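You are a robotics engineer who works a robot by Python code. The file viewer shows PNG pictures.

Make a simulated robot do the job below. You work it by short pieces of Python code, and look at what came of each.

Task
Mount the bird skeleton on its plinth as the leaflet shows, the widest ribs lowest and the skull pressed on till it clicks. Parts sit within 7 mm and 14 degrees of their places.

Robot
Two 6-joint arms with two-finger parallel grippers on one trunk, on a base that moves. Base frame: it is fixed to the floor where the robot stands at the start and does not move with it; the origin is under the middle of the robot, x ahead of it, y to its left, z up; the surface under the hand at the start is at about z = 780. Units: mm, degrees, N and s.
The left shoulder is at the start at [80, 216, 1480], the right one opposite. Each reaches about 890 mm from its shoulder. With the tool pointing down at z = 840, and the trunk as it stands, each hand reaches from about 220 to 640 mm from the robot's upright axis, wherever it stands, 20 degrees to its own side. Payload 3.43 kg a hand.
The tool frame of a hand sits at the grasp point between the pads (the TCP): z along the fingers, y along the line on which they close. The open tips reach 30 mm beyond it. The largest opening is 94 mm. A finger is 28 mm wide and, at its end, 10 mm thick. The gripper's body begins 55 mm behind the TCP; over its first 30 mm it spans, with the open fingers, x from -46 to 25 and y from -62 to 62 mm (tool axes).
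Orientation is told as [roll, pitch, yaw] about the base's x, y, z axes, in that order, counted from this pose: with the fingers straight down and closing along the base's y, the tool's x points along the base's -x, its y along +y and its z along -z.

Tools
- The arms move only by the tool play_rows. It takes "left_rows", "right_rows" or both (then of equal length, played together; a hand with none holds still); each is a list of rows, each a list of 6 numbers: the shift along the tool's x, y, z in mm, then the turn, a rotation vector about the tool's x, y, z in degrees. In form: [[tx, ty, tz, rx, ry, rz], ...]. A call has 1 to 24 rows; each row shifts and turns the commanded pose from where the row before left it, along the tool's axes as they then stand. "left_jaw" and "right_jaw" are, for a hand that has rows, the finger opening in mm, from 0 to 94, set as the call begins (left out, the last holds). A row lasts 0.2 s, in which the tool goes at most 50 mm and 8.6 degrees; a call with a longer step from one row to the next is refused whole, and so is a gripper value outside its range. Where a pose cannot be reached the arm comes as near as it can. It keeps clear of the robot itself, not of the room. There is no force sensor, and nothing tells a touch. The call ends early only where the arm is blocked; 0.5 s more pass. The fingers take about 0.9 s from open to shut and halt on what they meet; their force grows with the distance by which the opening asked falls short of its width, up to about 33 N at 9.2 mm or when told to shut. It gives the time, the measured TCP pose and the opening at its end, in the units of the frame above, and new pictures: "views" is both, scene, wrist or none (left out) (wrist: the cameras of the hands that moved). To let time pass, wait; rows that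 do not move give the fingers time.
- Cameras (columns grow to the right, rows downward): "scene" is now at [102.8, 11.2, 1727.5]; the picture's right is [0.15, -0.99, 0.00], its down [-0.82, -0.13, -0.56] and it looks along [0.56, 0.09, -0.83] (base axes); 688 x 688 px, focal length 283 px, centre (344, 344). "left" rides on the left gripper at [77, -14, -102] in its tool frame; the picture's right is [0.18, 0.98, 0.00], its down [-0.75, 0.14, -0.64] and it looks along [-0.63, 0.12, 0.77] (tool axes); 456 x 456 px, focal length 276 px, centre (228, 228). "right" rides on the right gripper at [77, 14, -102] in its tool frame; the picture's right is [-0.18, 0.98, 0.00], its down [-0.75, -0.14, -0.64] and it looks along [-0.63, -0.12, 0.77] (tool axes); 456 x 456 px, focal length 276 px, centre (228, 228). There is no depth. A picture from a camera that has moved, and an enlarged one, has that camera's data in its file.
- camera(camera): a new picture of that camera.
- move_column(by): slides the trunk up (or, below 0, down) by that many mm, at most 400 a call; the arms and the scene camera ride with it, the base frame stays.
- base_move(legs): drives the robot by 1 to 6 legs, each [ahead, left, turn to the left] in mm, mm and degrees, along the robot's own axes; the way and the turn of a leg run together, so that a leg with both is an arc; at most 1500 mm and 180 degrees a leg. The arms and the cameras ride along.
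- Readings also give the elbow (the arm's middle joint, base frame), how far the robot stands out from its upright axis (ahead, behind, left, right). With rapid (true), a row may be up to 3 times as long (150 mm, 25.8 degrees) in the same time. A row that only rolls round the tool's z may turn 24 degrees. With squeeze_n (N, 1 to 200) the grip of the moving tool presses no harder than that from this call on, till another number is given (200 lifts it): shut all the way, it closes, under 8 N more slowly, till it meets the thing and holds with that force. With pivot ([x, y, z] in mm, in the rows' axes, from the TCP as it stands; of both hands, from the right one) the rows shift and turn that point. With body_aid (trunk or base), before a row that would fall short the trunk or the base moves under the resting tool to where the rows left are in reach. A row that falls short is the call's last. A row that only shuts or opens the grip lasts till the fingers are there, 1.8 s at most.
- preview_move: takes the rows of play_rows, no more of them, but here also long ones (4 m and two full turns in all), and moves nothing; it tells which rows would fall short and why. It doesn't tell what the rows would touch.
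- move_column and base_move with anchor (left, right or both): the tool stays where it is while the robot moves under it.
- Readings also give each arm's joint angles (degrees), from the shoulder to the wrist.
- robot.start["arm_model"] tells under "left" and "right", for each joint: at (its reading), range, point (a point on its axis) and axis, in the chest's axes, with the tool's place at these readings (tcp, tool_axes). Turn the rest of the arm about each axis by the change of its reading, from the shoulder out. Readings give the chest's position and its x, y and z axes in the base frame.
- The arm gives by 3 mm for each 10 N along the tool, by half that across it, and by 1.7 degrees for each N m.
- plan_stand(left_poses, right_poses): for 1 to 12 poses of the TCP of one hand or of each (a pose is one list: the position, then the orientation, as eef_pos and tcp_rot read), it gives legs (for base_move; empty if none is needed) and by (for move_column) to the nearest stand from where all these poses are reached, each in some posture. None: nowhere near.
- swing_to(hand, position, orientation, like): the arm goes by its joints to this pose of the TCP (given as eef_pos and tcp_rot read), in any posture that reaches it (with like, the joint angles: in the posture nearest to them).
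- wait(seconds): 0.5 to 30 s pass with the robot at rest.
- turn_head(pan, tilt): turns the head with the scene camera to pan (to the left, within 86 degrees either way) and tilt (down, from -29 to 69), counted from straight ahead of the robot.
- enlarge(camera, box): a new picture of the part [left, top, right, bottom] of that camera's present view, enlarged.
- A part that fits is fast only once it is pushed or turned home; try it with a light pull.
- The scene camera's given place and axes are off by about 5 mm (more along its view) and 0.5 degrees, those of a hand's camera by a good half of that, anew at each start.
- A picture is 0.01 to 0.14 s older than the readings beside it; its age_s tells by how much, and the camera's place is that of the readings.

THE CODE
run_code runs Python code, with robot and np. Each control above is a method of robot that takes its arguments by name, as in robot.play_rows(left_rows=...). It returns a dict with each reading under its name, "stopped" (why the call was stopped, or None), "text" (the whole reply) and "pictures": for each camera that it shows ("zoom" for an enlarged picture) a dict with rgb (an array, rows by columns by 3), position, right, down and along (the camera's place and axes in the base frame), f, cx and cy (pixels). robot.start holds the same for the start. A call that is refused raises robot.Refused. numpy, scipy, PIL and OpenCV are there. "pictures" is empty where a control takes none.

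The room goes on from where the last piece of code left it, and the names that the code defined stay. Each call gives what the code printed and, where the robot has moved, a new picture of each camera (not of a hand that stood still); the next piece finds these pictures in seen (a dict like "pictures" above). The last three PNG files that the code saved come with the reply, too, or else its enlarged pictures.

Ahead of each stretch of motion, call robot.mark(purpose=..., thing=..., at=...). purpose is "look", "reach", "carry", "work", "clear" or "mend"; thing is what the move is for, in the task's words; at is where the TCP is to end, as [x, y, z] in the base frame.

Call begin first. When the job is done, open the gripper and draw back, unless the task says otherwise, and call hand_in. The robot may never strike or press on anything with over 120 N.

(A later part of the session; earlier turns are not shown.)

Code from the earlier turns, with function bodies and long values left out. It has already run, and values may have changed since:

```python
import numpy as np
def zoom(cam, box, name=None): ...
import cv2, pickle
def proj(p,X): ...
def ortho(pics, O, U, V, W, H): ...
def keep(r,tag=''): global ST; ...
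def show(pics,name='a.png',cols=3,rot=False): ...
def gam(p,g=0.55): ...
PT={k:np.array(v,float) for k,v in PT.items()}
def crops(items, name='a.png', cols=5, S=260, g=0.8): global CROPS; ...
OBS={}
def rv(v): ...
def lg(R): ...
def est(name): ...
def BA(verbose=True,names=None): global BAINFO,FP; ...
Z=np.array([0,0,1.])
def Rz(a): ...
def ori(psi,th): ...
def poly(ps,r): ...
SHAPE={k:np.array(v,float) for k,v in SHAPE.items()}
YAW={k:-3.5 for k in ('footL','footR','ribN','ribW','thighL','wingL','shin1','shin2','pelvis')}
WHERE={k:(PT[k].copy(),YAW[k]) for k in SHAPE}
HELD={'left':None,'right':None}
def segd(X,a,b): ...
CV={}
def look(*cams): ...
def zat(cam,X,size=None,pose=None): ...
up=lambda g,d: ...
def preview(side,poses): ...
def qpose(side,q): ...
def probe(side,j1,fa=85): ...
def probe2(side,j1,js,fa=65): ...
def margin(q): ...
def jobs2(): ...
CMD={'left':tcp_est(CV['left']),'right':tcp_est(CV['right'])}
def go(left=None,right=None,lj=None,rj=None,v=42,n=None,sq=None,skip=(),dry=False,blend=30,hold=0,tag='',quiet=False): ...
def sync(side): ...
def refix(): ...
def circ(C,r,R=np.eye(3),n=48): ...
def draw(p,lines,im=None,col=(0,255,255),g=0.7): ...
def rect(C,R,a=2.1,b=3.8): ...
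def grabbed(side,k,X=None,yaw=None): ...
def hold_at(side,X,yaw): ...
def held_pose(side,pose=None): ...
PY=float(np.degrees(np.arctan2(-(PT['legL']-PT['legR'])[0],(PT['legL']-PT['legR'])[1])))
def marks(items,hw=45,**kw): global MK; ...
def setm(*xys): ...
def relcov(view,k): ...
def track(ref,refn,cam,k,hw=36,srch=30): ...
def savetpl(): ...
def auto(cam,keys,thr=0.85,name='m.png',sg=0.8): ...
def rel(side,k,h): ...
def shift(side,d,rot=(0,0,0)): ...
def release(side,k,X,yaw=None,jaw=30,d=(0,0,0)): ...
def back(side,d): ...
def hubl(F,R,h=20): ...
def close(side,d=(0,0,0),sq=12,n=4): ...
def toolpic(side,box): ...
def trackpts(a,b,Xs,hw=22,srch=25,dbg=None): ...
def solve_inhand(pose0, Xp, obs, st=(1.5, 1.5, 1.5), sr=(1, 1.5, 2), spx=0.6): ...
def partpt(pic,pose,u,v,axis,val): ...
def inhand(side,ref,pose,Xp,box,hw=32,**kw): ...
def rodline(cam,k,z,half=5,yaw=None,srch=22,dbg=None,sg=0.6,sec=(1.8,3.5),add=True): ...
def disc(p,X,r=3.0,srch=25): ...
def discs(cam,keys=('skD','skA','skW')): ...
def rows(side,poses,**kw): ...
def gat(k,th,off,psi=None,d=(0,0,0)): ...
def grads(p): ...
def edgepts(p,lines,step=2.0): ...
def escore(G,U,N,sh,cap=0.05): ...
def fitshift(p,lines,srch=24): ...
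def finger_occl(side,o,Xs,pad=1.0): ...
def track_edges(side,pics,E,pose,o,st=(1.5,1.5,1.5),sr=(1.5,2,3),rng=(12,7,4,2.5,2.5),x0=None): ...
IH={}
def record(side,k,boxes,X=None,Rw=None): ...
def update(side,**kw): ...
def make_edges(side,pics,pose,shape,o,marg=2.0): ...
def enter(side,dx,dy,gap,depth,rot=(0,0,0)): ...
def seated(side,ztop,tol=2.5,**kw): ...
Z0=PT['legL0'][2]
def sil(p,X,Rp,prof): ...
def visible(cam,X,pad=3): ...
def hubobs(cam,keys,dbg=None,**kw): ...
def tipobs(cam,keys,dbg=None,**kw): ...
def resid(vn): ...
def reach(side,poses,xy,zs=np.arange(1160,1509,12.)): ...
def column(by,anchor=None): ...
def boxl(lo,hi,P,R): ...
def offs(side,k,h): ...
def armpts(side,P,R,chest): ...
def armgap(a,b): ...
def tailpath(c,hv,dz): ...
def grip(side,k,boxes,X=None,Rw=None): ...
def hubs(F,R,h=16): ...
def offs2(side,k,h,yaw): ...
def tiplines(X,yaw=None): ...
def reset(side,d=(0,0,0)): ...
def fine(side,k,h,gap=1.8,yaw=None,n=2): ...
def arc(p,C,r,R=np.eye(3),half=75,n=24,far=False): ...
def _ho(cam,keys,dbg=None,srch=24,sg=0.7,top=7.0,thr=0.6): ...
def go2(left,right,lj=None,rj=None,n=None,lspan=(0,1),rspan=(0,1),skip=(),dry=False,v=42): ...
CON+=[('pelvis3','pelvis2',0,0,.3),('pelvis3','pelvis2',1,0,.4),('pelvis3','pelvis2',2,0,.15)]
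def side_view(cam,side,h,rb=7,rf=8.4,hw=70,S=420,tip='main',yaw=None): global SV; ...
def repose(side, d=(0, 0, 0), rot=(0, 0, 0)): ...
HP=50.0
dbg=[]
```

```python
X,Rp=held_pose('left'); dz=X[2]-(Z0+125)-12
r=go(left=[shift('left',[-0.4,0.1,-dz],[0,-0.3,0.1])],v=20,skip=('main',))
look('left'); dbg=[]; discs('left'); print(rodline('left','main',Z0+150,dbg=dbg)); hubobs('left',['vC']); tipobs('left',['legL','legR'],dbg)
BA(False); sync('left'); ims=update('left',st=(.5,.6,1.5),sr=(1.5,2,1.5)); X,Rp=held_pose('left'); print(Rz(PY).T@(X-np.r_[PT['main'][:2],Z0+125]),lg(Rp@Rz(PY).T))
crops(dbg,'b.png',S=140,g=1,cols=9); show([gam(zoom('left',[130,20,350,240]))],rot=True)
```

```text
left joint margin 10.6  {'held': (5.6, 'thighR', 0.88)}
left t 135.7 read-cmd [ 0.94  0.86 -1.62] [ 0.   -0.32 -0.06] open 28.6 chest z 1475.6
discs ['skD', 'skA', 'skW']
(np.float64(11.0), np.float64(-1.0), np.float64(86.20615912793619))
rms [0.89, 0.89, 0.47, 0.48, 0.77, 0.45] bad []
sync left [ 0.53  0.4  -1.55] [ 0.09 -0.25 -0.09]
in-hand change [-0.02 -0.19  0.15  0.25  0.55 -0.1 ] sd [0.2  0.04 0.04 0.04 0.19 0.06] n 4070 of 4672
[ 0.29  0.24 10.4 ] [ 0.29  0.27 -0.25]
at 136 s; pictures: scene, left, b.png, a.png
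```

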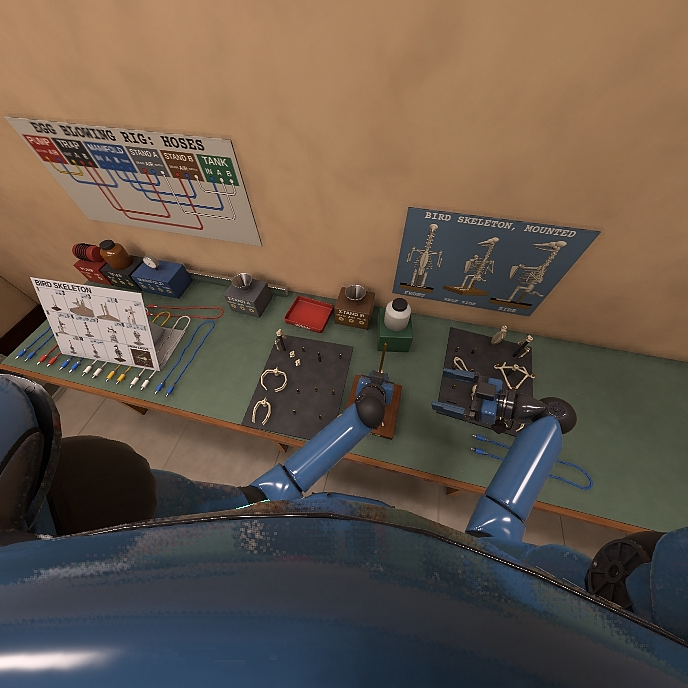

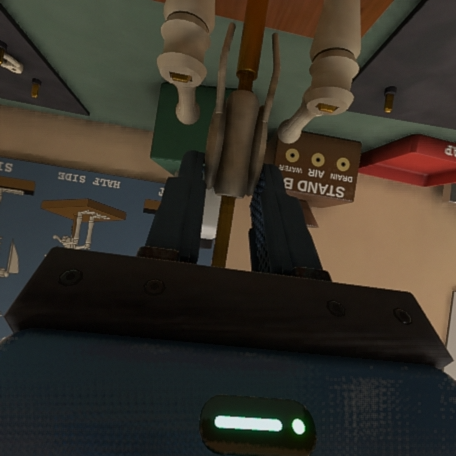

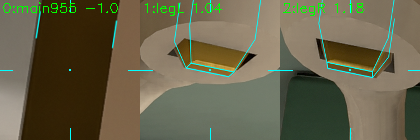

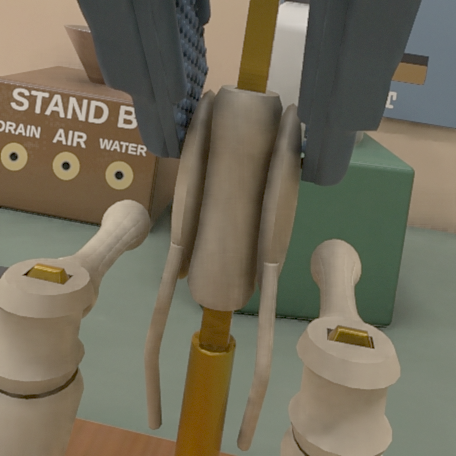

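```python
r=go(left=[shift('left',[-0.2,-0.2,-10.0])],n=3,skip=('main',))
ok,ims=seated('left',Z0+125)
look('scene'); hubobs('scene',['ribN','ribW','vA','vB','ribM','girdle'],srch=10); discs('scene'); BA(False)
def partortho(p,k,z,x0=30,y0=60,W=120,H=110,res=0.25,yaw=None,grid_=10):
    Rr_=Rz(YAW[k] if yaw is None else yaw); O=PT[k]+Rr_@[x0,y0,z]
    im=gam(ortho([p],O,Rr_@[0,-res,0],Rr_@[-res,0,0],int(W/res),int(H/res)),.8)
    for a in np.arange(-200,200,grid_):
        for b in np.arange(-200,200,grid_):
            u,v=(y0-b)/res,(x0-a)/res
            if 0<=u<im.shape[1] and 0<=v<im.shape[0]: cv2.drawMarker(im,(int(u),int(v)),(0,255,255) if a and b else (255,0,0),cv2.MARKER_CROSS,4,1)
    return im
RP={k:zat('scene',PT[k]+[-25,0,-10]) for k in ('ribW','ribN')}
show([partortho(RP['ribW'],'ribW',-11),partortho(RP['ribN'],'ribN',-11),gam(zoom('left',[130,20,350,240]))[::-1,::-1]])
```

```text
left joint margin 10.7  {'tipA': (2.5, 'thighL', 0.5), 'tipB': (2.5, 'thighR', 0.5), 'held': (7.1, 'thighL', 0.0)}
left t 136.7 read-cmd [-0.47 -0.76  2.33] [-0.06  0.13  0.03] open 28.6 chest z 1476.3
rms [0.88, 0.89, 0.47, 0.48, 0.77, 0.45] bad []
sync left [ 0.1  -0.17  2.16] [-0.03  0.11  0.05]
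in-hand change [ 0.   -0.16  0.12  0.25  0.49 -0.14] sd [0.22 0.04 0.04 0.04 0.21 0.06] n 4081 of 4672
top above seat 2.52 xy [629.07 150.65] tilt [ 0.24  0.31 -0.25]
no fit scene ribM 0.77
discs ['skD', 'skA', 'skW']
rms [0.88, 0.89, 0.46, 0.48, 0.77, 0.45] bad []
at 137 s; pictures: scene, left, a.png
```

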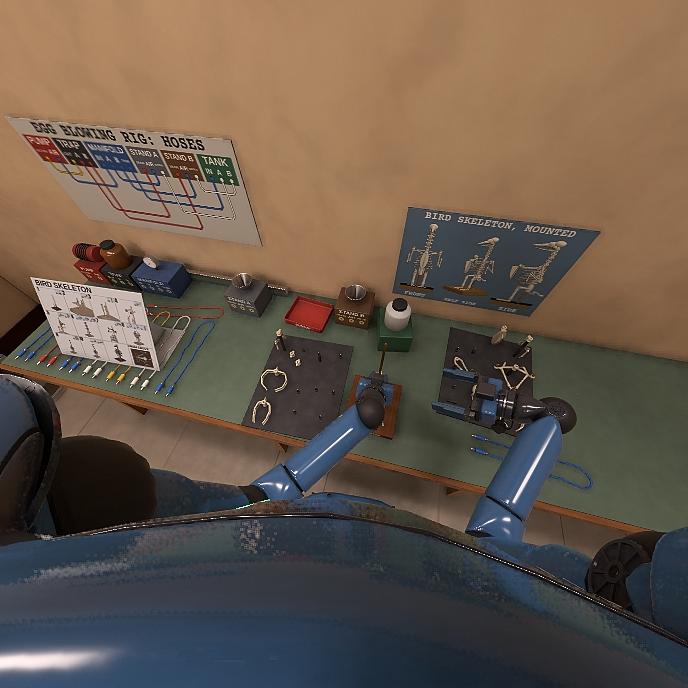

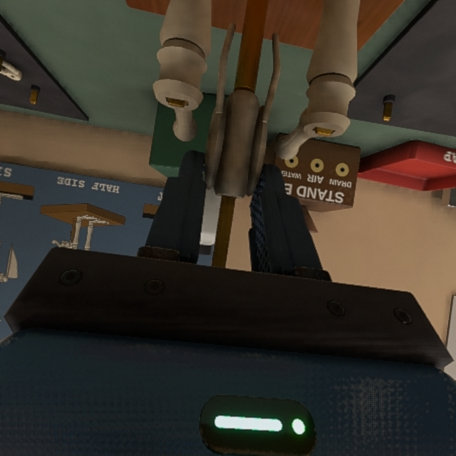

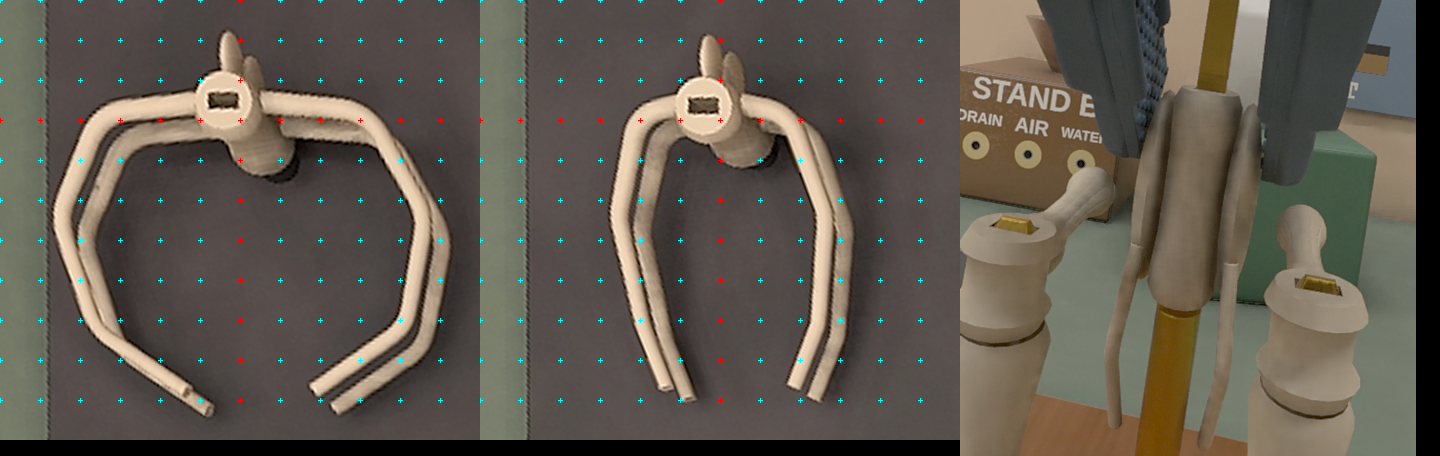

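```python
release('left','pelvis2',np.r_[PT['main'][:2],Z0+125],jaw=40,d=(0,0,-2.0))
def ribshape(w,c3,tp):
    o=[[0,0,z,8.2] for z in (-3,-9,-14,-19,-25)]+[[13,0,-6,4],[16,0,-6,3],[13,0,-20,4],[16,0,-20,3]]
    for z in (-7,-21):
        for sg in (1,-1): o+=poly([[0,sg*8,z],[0.5,sg*w*.71,z-1.5],[-24,sg*w,z-4.5],[-49,sg*c3,z-8],[-64,sg*tp,z-9]],2.3)
    return np.array(o,float)
SHAPE['ribW']=ribshape(45,39,15.6); SHAPE['ribM']=ribshape(35.5,30.5,15.6); SHAPE['ribN']=ribshape(25.5,22,15.6)
YAW['ribW']=YAW['ribN']=-3.2; YAW['ribM']=-10.5
def cpose(X,yaw,c,psi,th): 
    R=ori(yaw+psi,th); return np.array(X)+Rz(yaw)@np.array(c,float)-R@np.array([13.5,0,29.7]),R
M=lambda z:np.r_[PT['main'][:2],z]
xy=ST['chest position'][:2]
for k,side,sg,seat in (('ribW','left',-1,153),('ribN','left',-1,209),('ribM','right',1,181)):
  for psi,th in ((90,46),(90,52),(83,46),(83,52)):
    c=(5.3,0,-25); a=cpose(PT[k],YAW[k],c,sg*psi,th); b=cpose(M(Z0+seat),PY,c,sg*psi,th); t=cpose(M(1131+28+16),PY,c,sg*psi,th)
    print(k,psi,th,'pick',reach(side,[a,up(a,35)],xy),'place',reach(side,[b,t],xy))
for k,side,seat in (('ribN','left',209),('ribM','right',181)):
  for th in (25,30,35,40):
    c=(-24,0,-31); a=cpose(PT[k],YAW[k],c,0,th); b=cpose(M(Z0+seat),PY,c,0,th); t=cpose(M(1131+28+16),PY,c,0,th)
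    print(k,'front',th,'pick',reach(side,[a,up(a,35)],xy),'place',reach(side,[b,t],xy))
```

```text
released 137.4 39.6
ribW 90 46 pick 1340-1376(8) place 1472-1508(6)
ribW 90 52 pick 1328-1340(4) place 1436-1508(9)
ribW 83 46 pick 1316-1400(11) place 1448-1508(9)
ribW 83 52 pick 1316-1364(8) place 1400-1508(13)
ribN 90 46 pick 1424-1472(10) place 1472-1508(6)
ribN 90 52 pick 1424-1448(7) place 1436-1508(9)
ribN 83 46 pick 1412-1496(14) place 1448-1508(9)
ribN 83 52 pick 1412-1460(8) place 1400-1508(13)
ribM 90 46 pick 1292-1292(3) place 1460-1508(8)
ribM 90 52 pick NO(-2) place 1412-1508(11)
ribM 83 46 pick 1292-1328(8) place 1436-1508(12)
ribM 83 52 pick 1280-1292(5) place 1388-1508(16)
ribN front 25 pick 1220-1508(6) place 1508-1508(4)
ribN front 30 pick 1196-1232(5) place 1472-1508(9)
ribN front 35 pick 1184-1184(2) place 1448-1508(11)
ribN front 40 pick NO(-1) place 1412-1508(10)
ribM front 25 pick 1172-1508(25) place NO(1)
ribM front 30 pick 1160-1508(23) place 1496-1508(5)
ribM front 35 pick 1160-1508(21) place 1472-1508(10)
ribM front 40 pick 1160-1508(20) place 1436-1508(12)
at 137 s; pictures: scene, left
```

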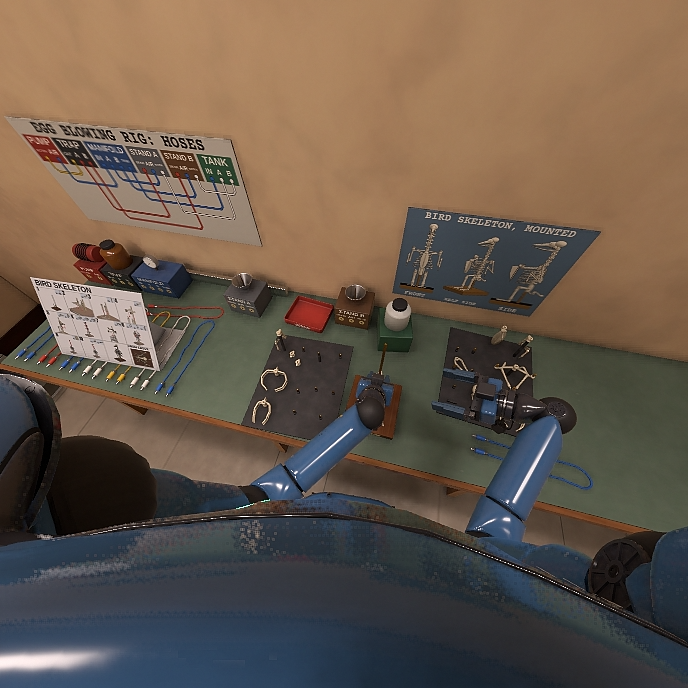

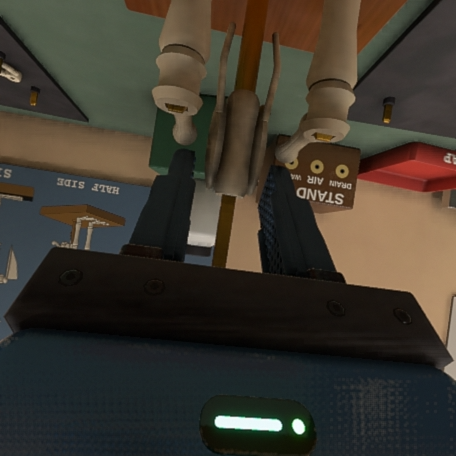

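```python
WHERE['ribW']=(PT['ribW'].copy(),YAW['ribW']); WHERE['ribN']=(PT['ribN'].copy(),YAW['ribN'])
gW=cpose(PT['ribW'],YAW['ribW'],(4.8,0,-25.5),-87,47)
robot.mark(purpose='reach',thing='widest ribs',at=gW[0].round(1).tolist())
W=[(*back('left',66),28),(np.array([590.,330,1000]),ori(-35,46),70),up(gW,42+115)]
go(left=W,lj=46,dry=True)
r=go(left=W,lj=46,v=44)
column(-115)
look('left','scene'); dbg=[]; hubobs('left',['ribW','ribN','vA','vB'],dbg); BA(False); sync('left')
crops(dbg,'b.png',S=140,g=1,cols=9)
F=PT['ribW']; p=zat('left',F-Z*14); 
show([draw(p,[circ(F,7),circ(F-Z*3,8.4),circ(F-Z*25,8.4),circ(F-Z*28,7)]),gam(zat('scene',M(Z0+100)),.8)[114:570,114:570][::-1,::-1]],rot=True)
```

```text
left joint margin 6.6  {'tipA': (2.6, 'thighL', 0.0), 'tipB': (2.5, 'thighR', 0.0)}
rows 17 {'left': (529, array([15. , 39.9, 24.8,  5.4,  0.8,  5.1]))} every row is in reach
left joint margin 6.6  {'tipA': (2.6, 'thighL', 0.0), 'tipB': (2.5, 'thighR', 0.0)}
left t 141.1 read-cmd [ 0.16  0.03 -1.09] [-0.3  -0.07  0.17] open 45.4 chest z 1474.9
left read-cmd [ 0.96 -1.57 -0.79] [-0.2  -0.14  0.35]
right read-cmd [ 0.22 -0.33  0.54] [-0.    0.02 -0.02]
t 143.1 chest [127.5, 181.0, 1362.7] 
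rms [0.87, 0.89, 0.46, 0.48, 0.77, 0.45] bad []
sync left [ 0.26 -0.97 -1.13] [-0.26 -0.12  0.33]
at 143 s; pictures: scene, right, left, b.png, a.png
```

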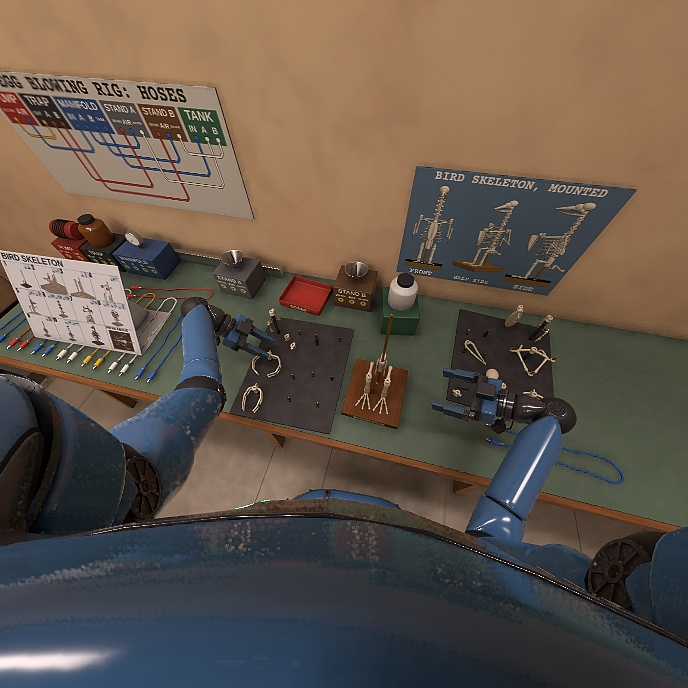

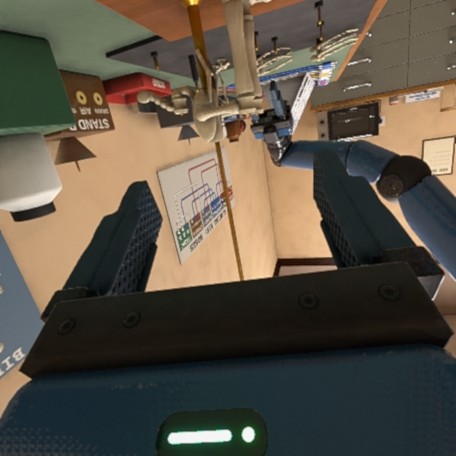

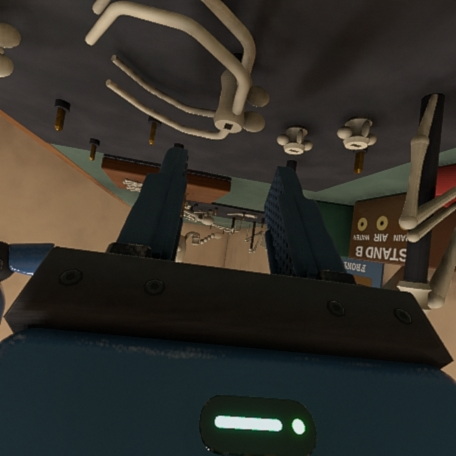

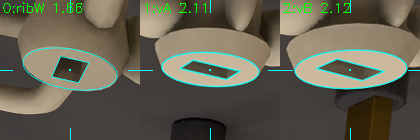

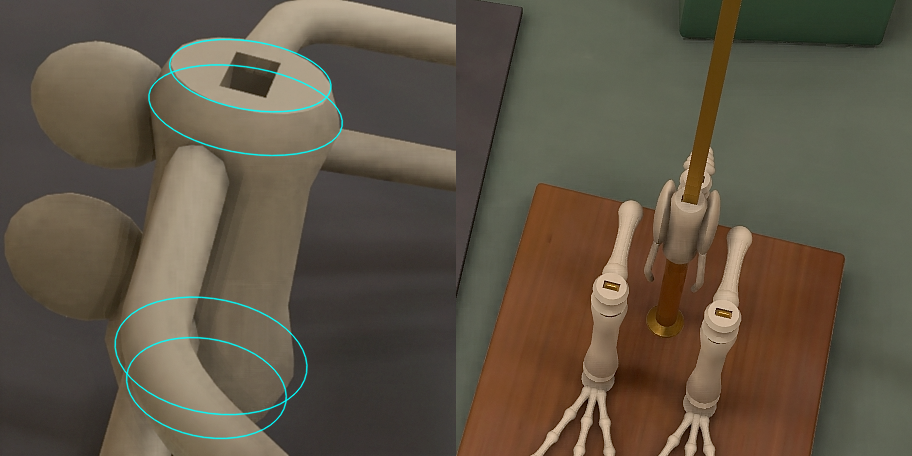

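```python
look('right'); sd=zat('right',M(Z0+95)+[15,0,0],120)
gW=cpose(PT['ribW'],YAW['ribW'],(6.1,0,-25.5),-87,47)
r=go(left=[gW],v=18,skip=('ribW','post_ribW'))
look('left'); dbg=[]; hubobs('left',['ribW','vA','vB'],dbg,srch=16); BA(False); sync('left')
F=PT['ribW']; Rw=Rz(YAW['ribW'])@rv([0,-2.6,0]); P,R=CMD['left']; print(R.T@(F+Rz(YAW['ribW'])@[6.3,0,0]-P),R.T@(F+Rz(YAW['ribW'])@[6.3,0,-25]-P))
crops(dbg,'b.png',S=140,g=1,cols=9)
def ribl(F,R): return [circ(F,7,R),circ(F-R[:,2]*3,8.4,R),circ(F-R[:,2]*25,8.4,R),circ(F-R[:,2]*28,7,R)]
p=zat('left',F-Z*14,90); show([draw(p,ribl(F,Rw)),draw(sd,[circ(M(Z0+75),7),circ(M(Z0+125),7)])],rot=True)
```

```text
left joint margin 7.4  {}
left t 144.2 read-cmd [-0.33 -1.38  1.42] [ 0.2 -0.  -0.2] open 45.4 chest z 1362.6
rms [0.87, 0.89, 0.46, 0.51, 0.75, 0.45] bad []
sync left [-0.07 -0.8   0.57] [ 0.12  0.   -0.18]
[-4.24  0.19 12.06] [14.01  0.19 29.15]
at 144 s; pictures: scene, left, b.png, a.png
```

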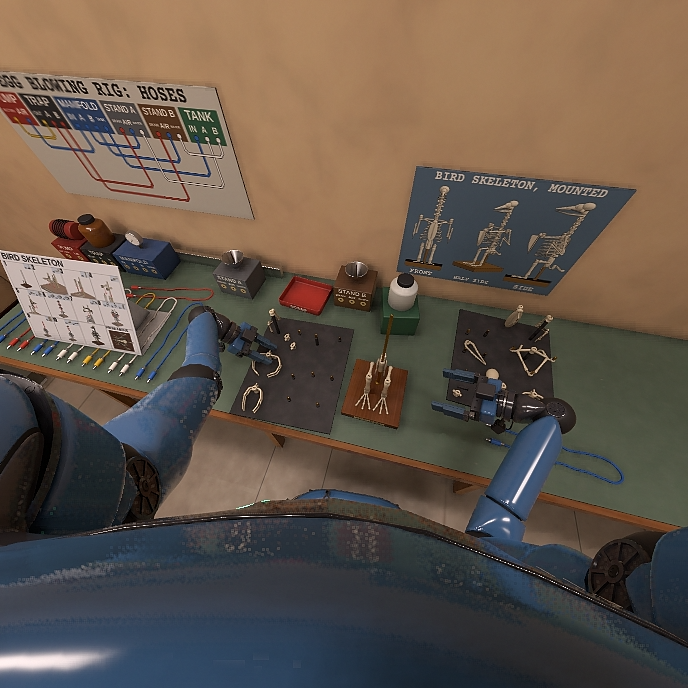

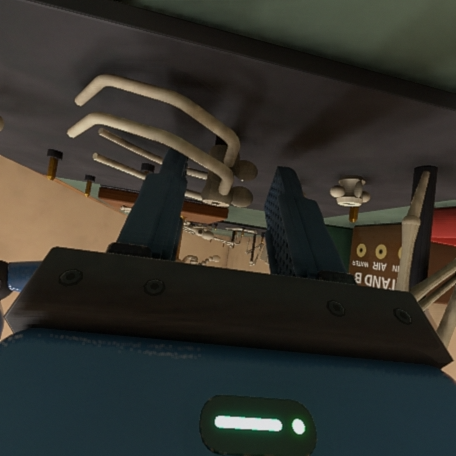

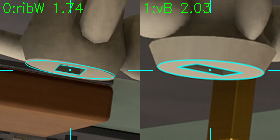

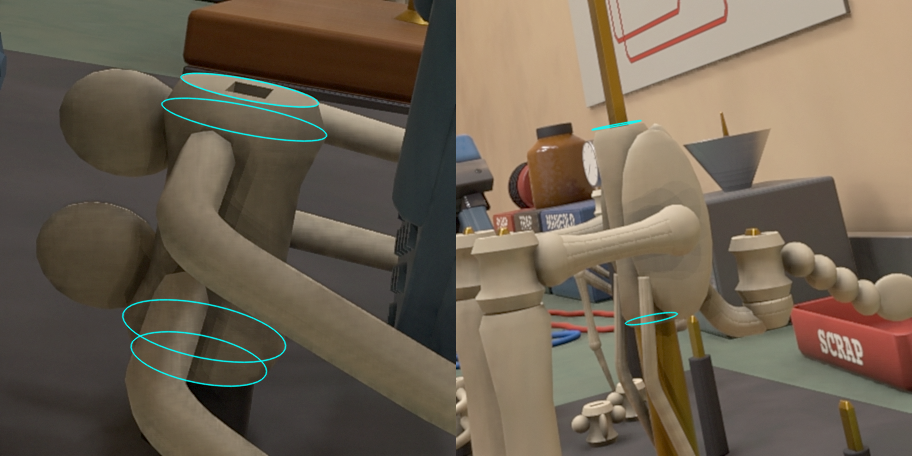

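```python
close('left',(0.1,0.5,-0.3),sq=15)
look('left'); dbg=[]; hubobs('left',['vA','vB'],dbg)
PT['ribW2']=PT['ribW']+Rz(YAW['ribW'])@[1.0,0,0]; YAW['ribW2']=YAW['ribW']; CON+=[('ribW2','ribW',0,1,1.),('ribW2','ribW',1,0,.3),('ribW2','ribW',2,0,.3)]
_ho('left',['ribW2'],dbg,srch=20); BA(False); sync('left'); print(PT['ribW2']-PT['ribW'])
crops(dbg,'b.png',S=140,g=1,cols=9)
F=PT['ribW2']; p=zat('left',F-Z*14,90); look('scene'); hubobs('scene',['ribN','vB','ribM','girdle','jaw'],srch=10); discs('scene'); BA(False); ps=zat('scene',F+[-20,0,0])
show([draw(p,ribl(F,Rz(YAW['ribW']))),partortho(ps,'ribW2',-15)[::-1,::-1]],rot=True)
```

```text
closed 146.3 25.5
rms [0.87, 0.88, 0.46, 0.5, 0.75, 0.45] bad []
sync left [ 0.45  0.26 -0.82] [ 0.01  0.09 -0.09]
[ 1.03  0.03 -0.21]
discs ['skD', 'skA', 'skW']
rms [0.87, 0.88, 0.45, 0.5, 0.75, 0.45] bad []
at 146 s; pictures: scene, left, b.png, a.png
```

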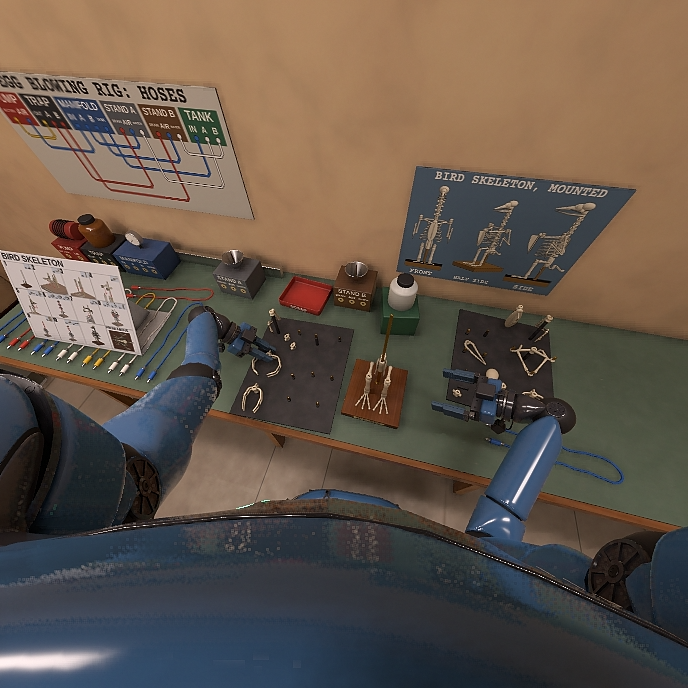

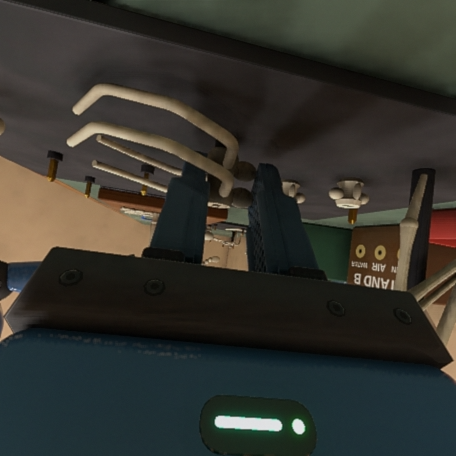

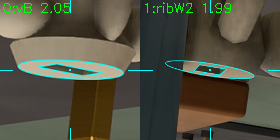

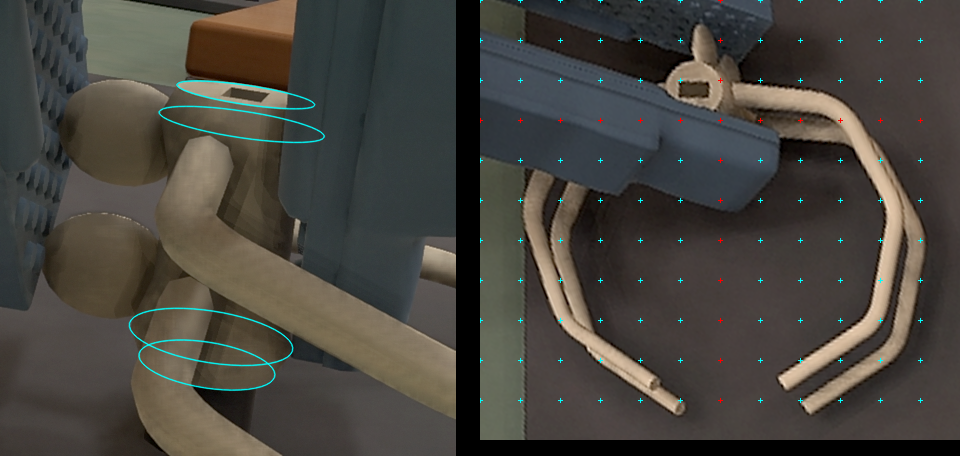

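```python
_ho('scene',['ribW2'],srch=10); BA(False); sync('left')
SHAPE['ribW2']=SHAPE['ribW']
grip('left','ribW',[[190,135,266,211],[60,80,190,210]],X=PT['ribW2'],Rw=Rz(YAW['ribW'])@rv([0,-0.4,0]))
hv=hold_at('left',PT['main']+Z*(28+5),PY)
robot.mark(purpose='carry',thing='widest ribs',at=hold_at('left',M(Z0+153),PY)[0].round(1).tolist())
column(128)
W=[(*hold_at('left',[640,290,1172],-6),70),(*up(hv,14),12),hv]
r=go(left=W,v=38)
look('left','right','scene'); ims=update('left',st=(.6,.2,.3),sr=(1.5,1.5,1.5)); dbg=[]
tipobs('left',['main'],dbg); print(rodline('left','main',1100,dbg=dbg)); tipobs('right',['main'],dbg); rodline('right','main',1000,dbg=dbg); discs('right'); discs('left')
hubobs('scene',['ribN','vB','vA','girdle','jaw'],srch=10); discs('scene')
BA(False); sync('left'); print(offs2('left','main',28,PY),relcov(CV['left'],'main'))
crops(dbg,'b.png',S=140,g=1,cols=9)
X,Rp=held_pose('left'); ps=zat('scene',X); show([ims[0],draw(ps,[circ(X,7,Rp),rect(X,Rp)]+tiplines(PT['main']))[116:572,116:572][::-1,::-1]],'c.png',rot=True)
side_view('right','left',28)
```

```text
rms [0.87, 0.88, 0.45, 0.5, 0.75, 0.45] bad []
sync left [-0.  0. -0.] [-0. -0. -0.]
in hand [-5.22 -5.52 11.82] 
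left read-cmd [-0.01  0.55 -0.03] [ 0.06 -0.03 -0.01]
right read-cmd [-0.18 -0.63 -1.26] [-0.09  0.08 -0.02]
t 148.4 chest [128.3, 181.6, 1488.1] 
left joint margin -4.0 (array([   9.,   21.,    0.,  100.,   54., -119.,  -74.]), 0.65) {'tipB': (7.3, 'main', 0.99), 'held': (-1.6, 'main', 0.99)}
rows 16 {'left': (456, array([37.3,  2.7, 23.5,  0.3,  0. ,  0.2]))} left hand would fall short: row 7, 8, 9 (row 7: joint 5 at its end (1 is at the shoulder); short by 26.0 mm and 1.0 degrees; another posture of the arm reaches the last pose; with body_aid the robot looks for a place from which the rows are in reach)
Traceback (most recent call last):
  File "code99", line 8, in <module>
    r=go(left=W,v=38)
  File "code30", line 20, in go
    raise Exception('not moved')
Exception: not moved
at 148 s; pictures: scene, right, left, 926_zoom.png, 927_zoom.png, 928_zoom.png
```

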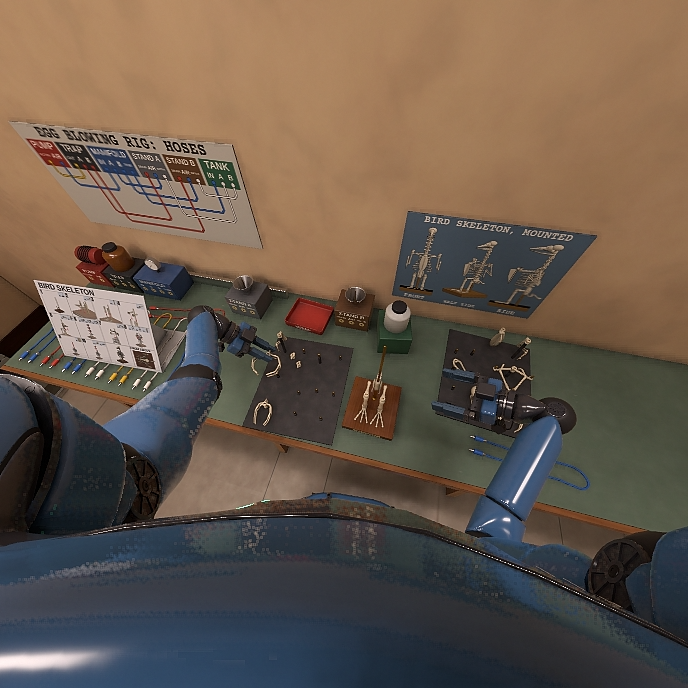

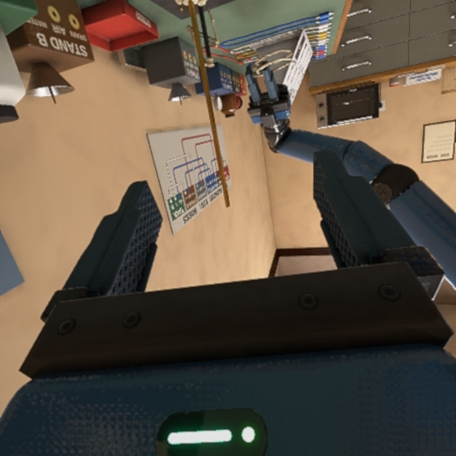

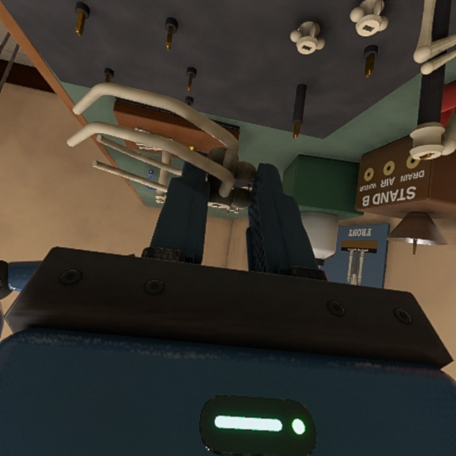

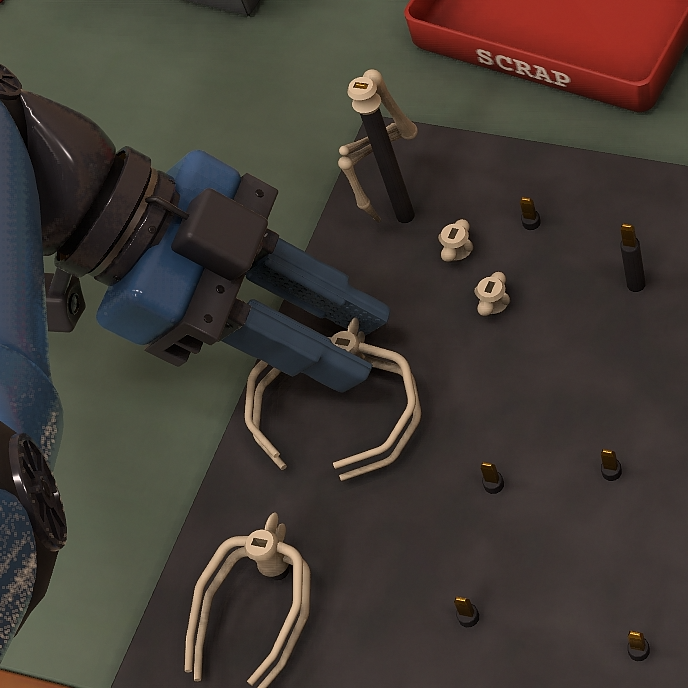

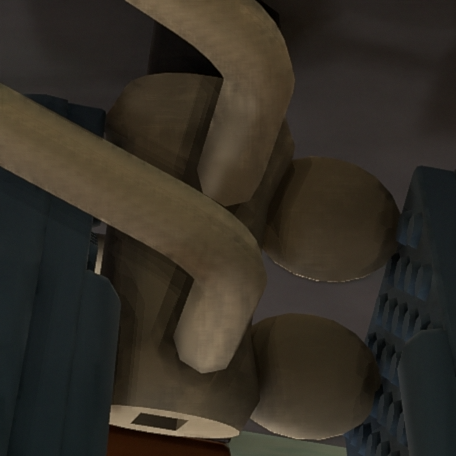

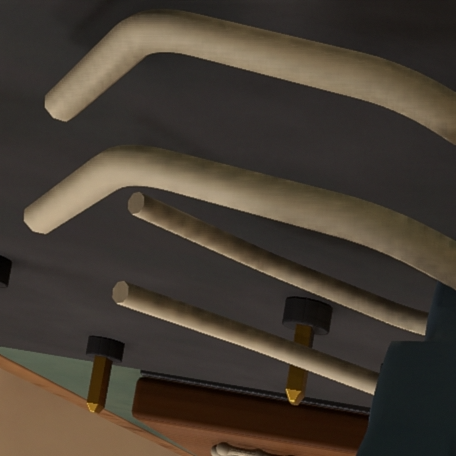

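```python
W=[(*hold_at('left',[640,330,1085],3),60),(*hold_at('left',[632,222,1175],0),30),(*up(hv,13),10),hv]
r=go(left=W,v=38)
look('left','right','scene'); ims=update('left',st=(.6,.2,.3),sr=(1.5,1.5,1.5)); dbg=[]
tipobs('left',['main'],dbg); print(rodline('left','main',1100,dbg=dbg)); tipobs('right',['main'],dbg); rodline('right','main',1000,dbg=dbg); discs('right'); discs('left')
hubobs('scene',['ribN','vB','vA','girdle','jaw'],srch=10); discs('scene')
BA(False); sync('left'); print(offs2('left','main',28,PY),relcov(CV['left'],'main'))
crops(dbg,'b.png',S=140,g=1,cols=9)
X,Rp=held_pose('left'); ps=zat('scene',X); show([ims[0],draw(ps,[circ(X,7,Rp),rect(X,Rp)]+tiplines(PT['main']))[116:572,116:572][::-1,::-1]],'c.png',rot=True)
side_view('right','left',28)
```

```text
left joint margin 3.2 (array([  -0.,   17.,    0.,  108.,   52., -112.,  -60.]), 0.69) {'tipB': (7.3, 'main', 0.99), 'held': (-1.6, 'main', 0.99)}
left t 152.0 read-cmd [0.45 0.88 0.11] [ 0.25  0.17 -0.04] open 25.5 chest z 1488.1
in-hand change [-0.01  0.02 -0.03  0.02 -0.05  0.01] sd [0.02 0.07 0.02 0.03 0.03 0.08] n 4062 of 4643
(np.float64(-0.875), np.float64(0.75), np.float64(46.940350141824666))
discs []
discs []
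no fit scene ribN 0.37
no fit scene vB 0.72
no fit scene vA 0.15
discs []
rms [0.87, 0.88, 0.45, 0.53, 0.75, 0.45] bad []
sync left [0.21 0.42 1.07] [ 0.14  0.19 -0.  ]
(array([-0.04,  0.51,  6.16]), array([0.13, 0.16, 0.01])) [0.04 0.41 0.17]
B px [215.28 239.16] tip px [196.39 151.29] per mm xyz [[-14.6, 1.4], [3.8, -4.8], [2.6, 14.5]] ray [ 0.11 -0.94 -0.32] [-6.  -0.1]
at 152 s; pictures: scene, left, b.png, c.png, a.png
```

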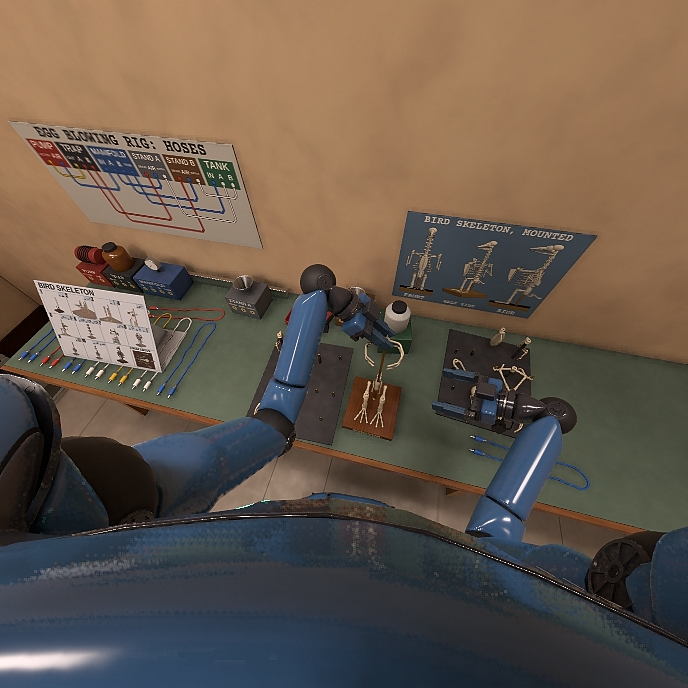

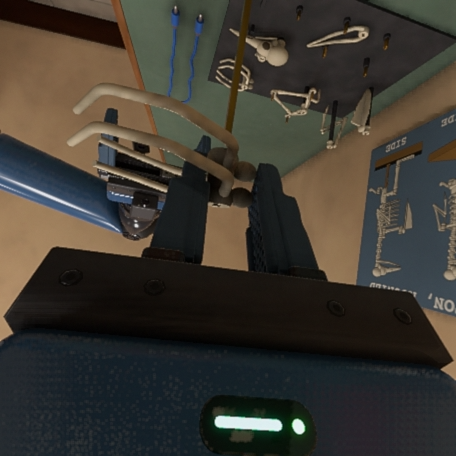

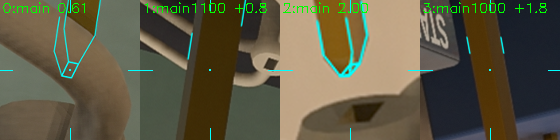

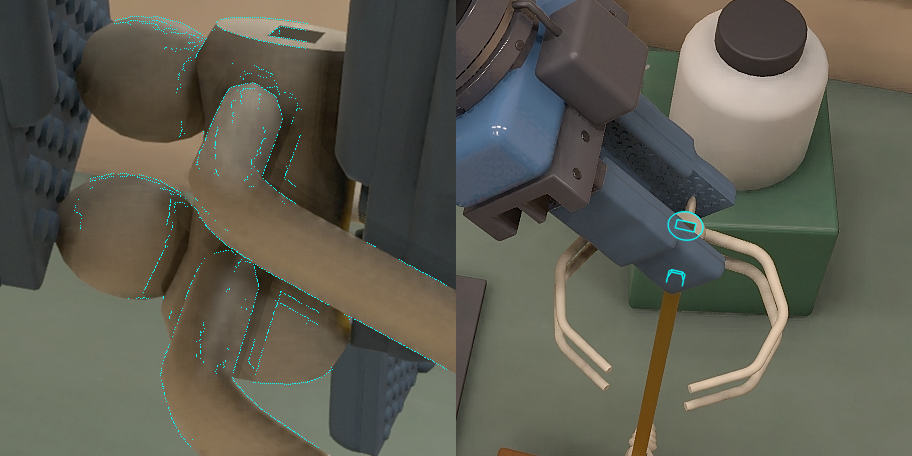

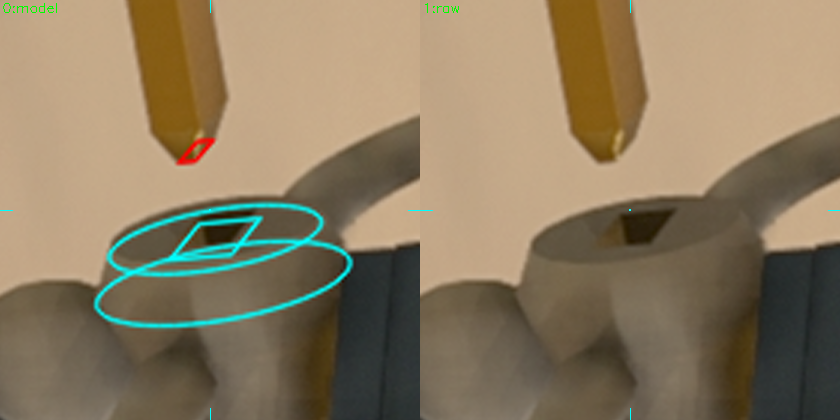

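```python
del OBS[CV['left'],'main']
dbg=[]; hubobs('left',['ribM','girdle','jaw','vD'],dbg); print(rodline('left','main',1075,dbg=dbg))
hubobs('scene',['girdle','jaw'],srch=10); print(rodline('scene','main',1100,half=15,srch=8,dbg=dbg)); print(rodline('scene','main',1000,half=15,srch=8,dbg=dbg))
BA(False); sync('left'); print(offs2('left','main',28,PY),relcov(CV['left'],'main'))
crops(dbg,'b.png',S=140,g=1,cols=9)
X,Rp=held_pose('left'); ps=zat('scene',X); u=proj(ps,X)
crops([('m',dict(ps,rgb=draw(ps,[circ(X,7,Rp),rect(X,Rp)])),u,30),('r',ps,u,30)],'c.png',S=240)
side_view('right','left',28)
```

```text
(np.float64(0.5), np.float64(1.0), np.float64(46.57491674327113))
(np.float64(-0.375), np.float64(0.25), np.float64(15.925376259996169))
(np.float64(0.0), np.float64(0.0), np.float64(14.3075461526134))
rms [0.86, 0.88, 0.45, 0.51, 0.75, 0.42] bad []
sync left [-0.04  0.21 -0.95] [-0.02 -0.03  0.02]
(array([-0.05,  0.73,  4.99]), array([0.12, 0.13, 0.03])) [0.05 0.36 0.36]
B px [215.29 239.21] tip px [198.51 169.56] per mm xyz [[-14.6, 1.4], [3.8, -4.7], [2.6, 14.6]] ray [ 0.11 -0.94 -0.32] [-6.  -0.1]
at 152 s; pictures: b.png, c.png, a.png
```

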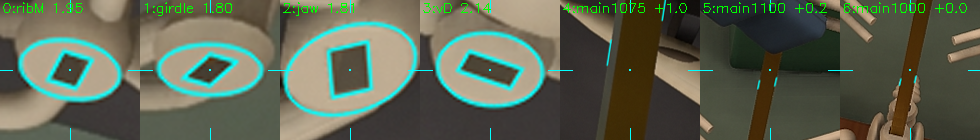

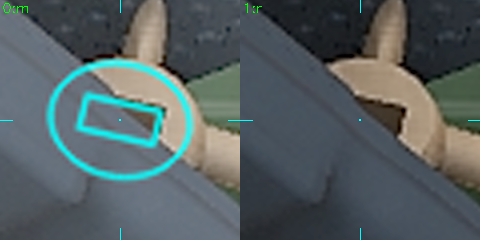

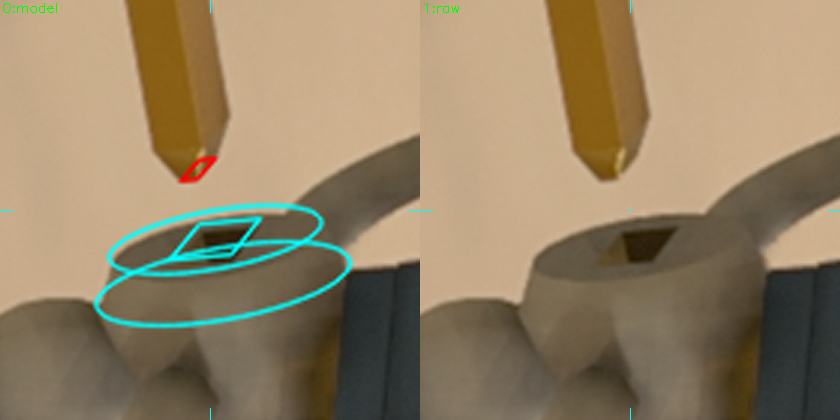

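```python
repose('left',(0,-0.25,0.4))
r=enter('left',0.1,-0.4,5.4,8,(-0.1,-0.1,0))
look('left'); hubobs('left',['ribM','girdle','jaw','vD']); print(rodline('left','main',1075))
BA(False); sync('left'); ims=update('left',st=(.6,.5,1.5),sr=(2,1.5,1.5)); print(offs2('left','main',28,PY))
side_view('right','left',28,hw=110,S=300)
```

```text
left t 153.7 read-cmd [ 0.53 -0.66  0.7 ] [0.34 0.02 0.11] open 25.5  
(np.float64(-6.5), np.float64(1.0), np.float64(46.89980080954311))
rms [0.86, 0.87, 0.45, 0.47, 0.76, 0.42] bad []
sync left [-0.06 -0.49  0.18] [0.29 0.04 0.1 ]
in-hand change [-0.01 -0.09 -0.03  0.03 -0.07  0.03] sd [0.02 0.08 0.02 0.03 0.03 0.08] n 4049 of 4643
(array([ 0.03, -0.4 , -7.88]), array([0.31, 0.08, 0.15]))
B px [152.48 163.67] tip px [163.04 216.11] per mm xyz [[-6.7, 0.7], [1.8, -1.9], [1.2, 6.8]] ray [ 0.11 -0.94 -0.32] [-2.8 -0.3]
at 154 s; pictures: scene, left, a.png
```

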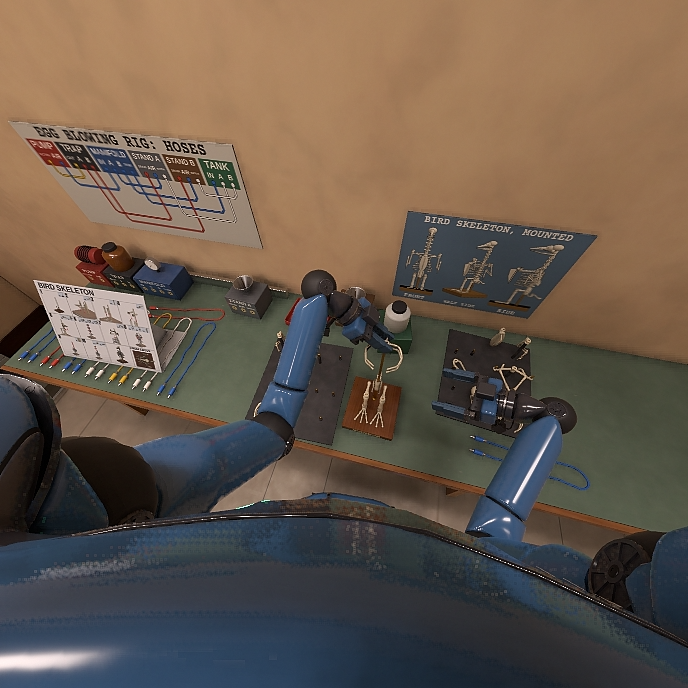

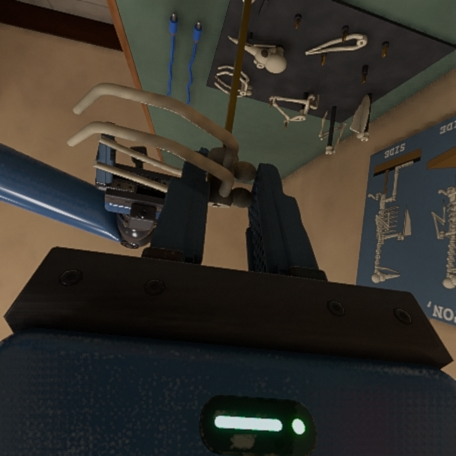

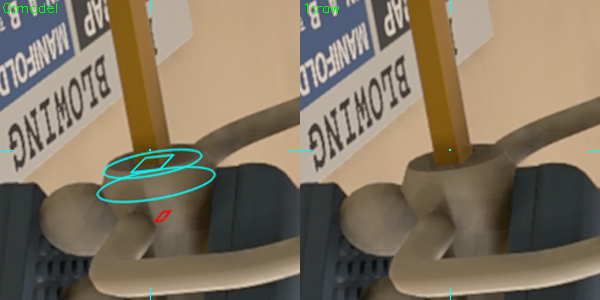

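```python
X,Rp=held_pose('left'); dz=X[2]-(Z0+153)-0.3
r=go(left=[shift('left',[0,0.3,-dz],[-0.2,0,-0.1])],v=20,skip=('main','pelvis2'))
look('left'); hubobs('left',['ribM','girdle','jaw','vD']); print(rodline('left','main',Z0+175)); BA(False); sync('left'); ims=update('left',st=(.6,.5,1.5),sr=(2,1.5,1.5))
X,Rp=held_pose('left'); print(Rz(PY).T@(X-M(Z0+153)),lg(Rp@Rz(PY).T))
show([gam(zoom('left',[150,70,310,230]))],rot=True)
for psi,th in ((84,46),(86,46),(84,44)):
    c=(6.1,0,-25.5); a=cpose(PT['ribN'],YAW['ribN'],c,-psi,th); t=cpose(M(1131+28+16),PY,c,-psi,th); print(psi,th,reach('left',[a,up(a,35)],xy),reach('left',[t],xy))
```

```text
left joint margin 7.9  {}
left t 156.7 read-cmd [-1.16 -1.57 -1.23] [-0.26 -0.21  0.23] open 25.5 chest z 1487.0
(np.float64(9.5), np.float64(0.0), np.float64(50.705030366021674))
rms [0.97, 0.99, 1.24, 0.43, 0.77, 0.71] bad [(('r0', 'vD'), [-0.2, 3.5]), (('r0', 'ribM'), [0.4, -2.9]), (('r1', 'vD'), [0.3, 2.9]), (('l67', 'ribM'), [1.2, -3.7]), (('l68', 'ribM'), [1.2, -3.6]), (('l69', 'ribM'), [-1.0, 23.1]), (('l69', 'jaw'), [7.9, -2.0]), (('l69', 'vD'), [-11.2, -17.8])]
sync left [-0.61  1.04  0.79] [-0.7   0.18  0.03]
in-hand change [-0.14  1.61  0.2   0.57 -0.31 -0.47] sd [0.03 0.09 0.03 0.04 0.04 0.13] n 2890 of 4643
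[-0.6   2.46  1.46] [-0.08 -0.07 -0.41]
84 46 1412-1484(13) 1448-1508(9)
86 46 1412-1484(11) 1460-1508(8)
84 44 1412-1496(14) 1460-1508(8)
at 157 s; pictures: scene, left, a.png
```

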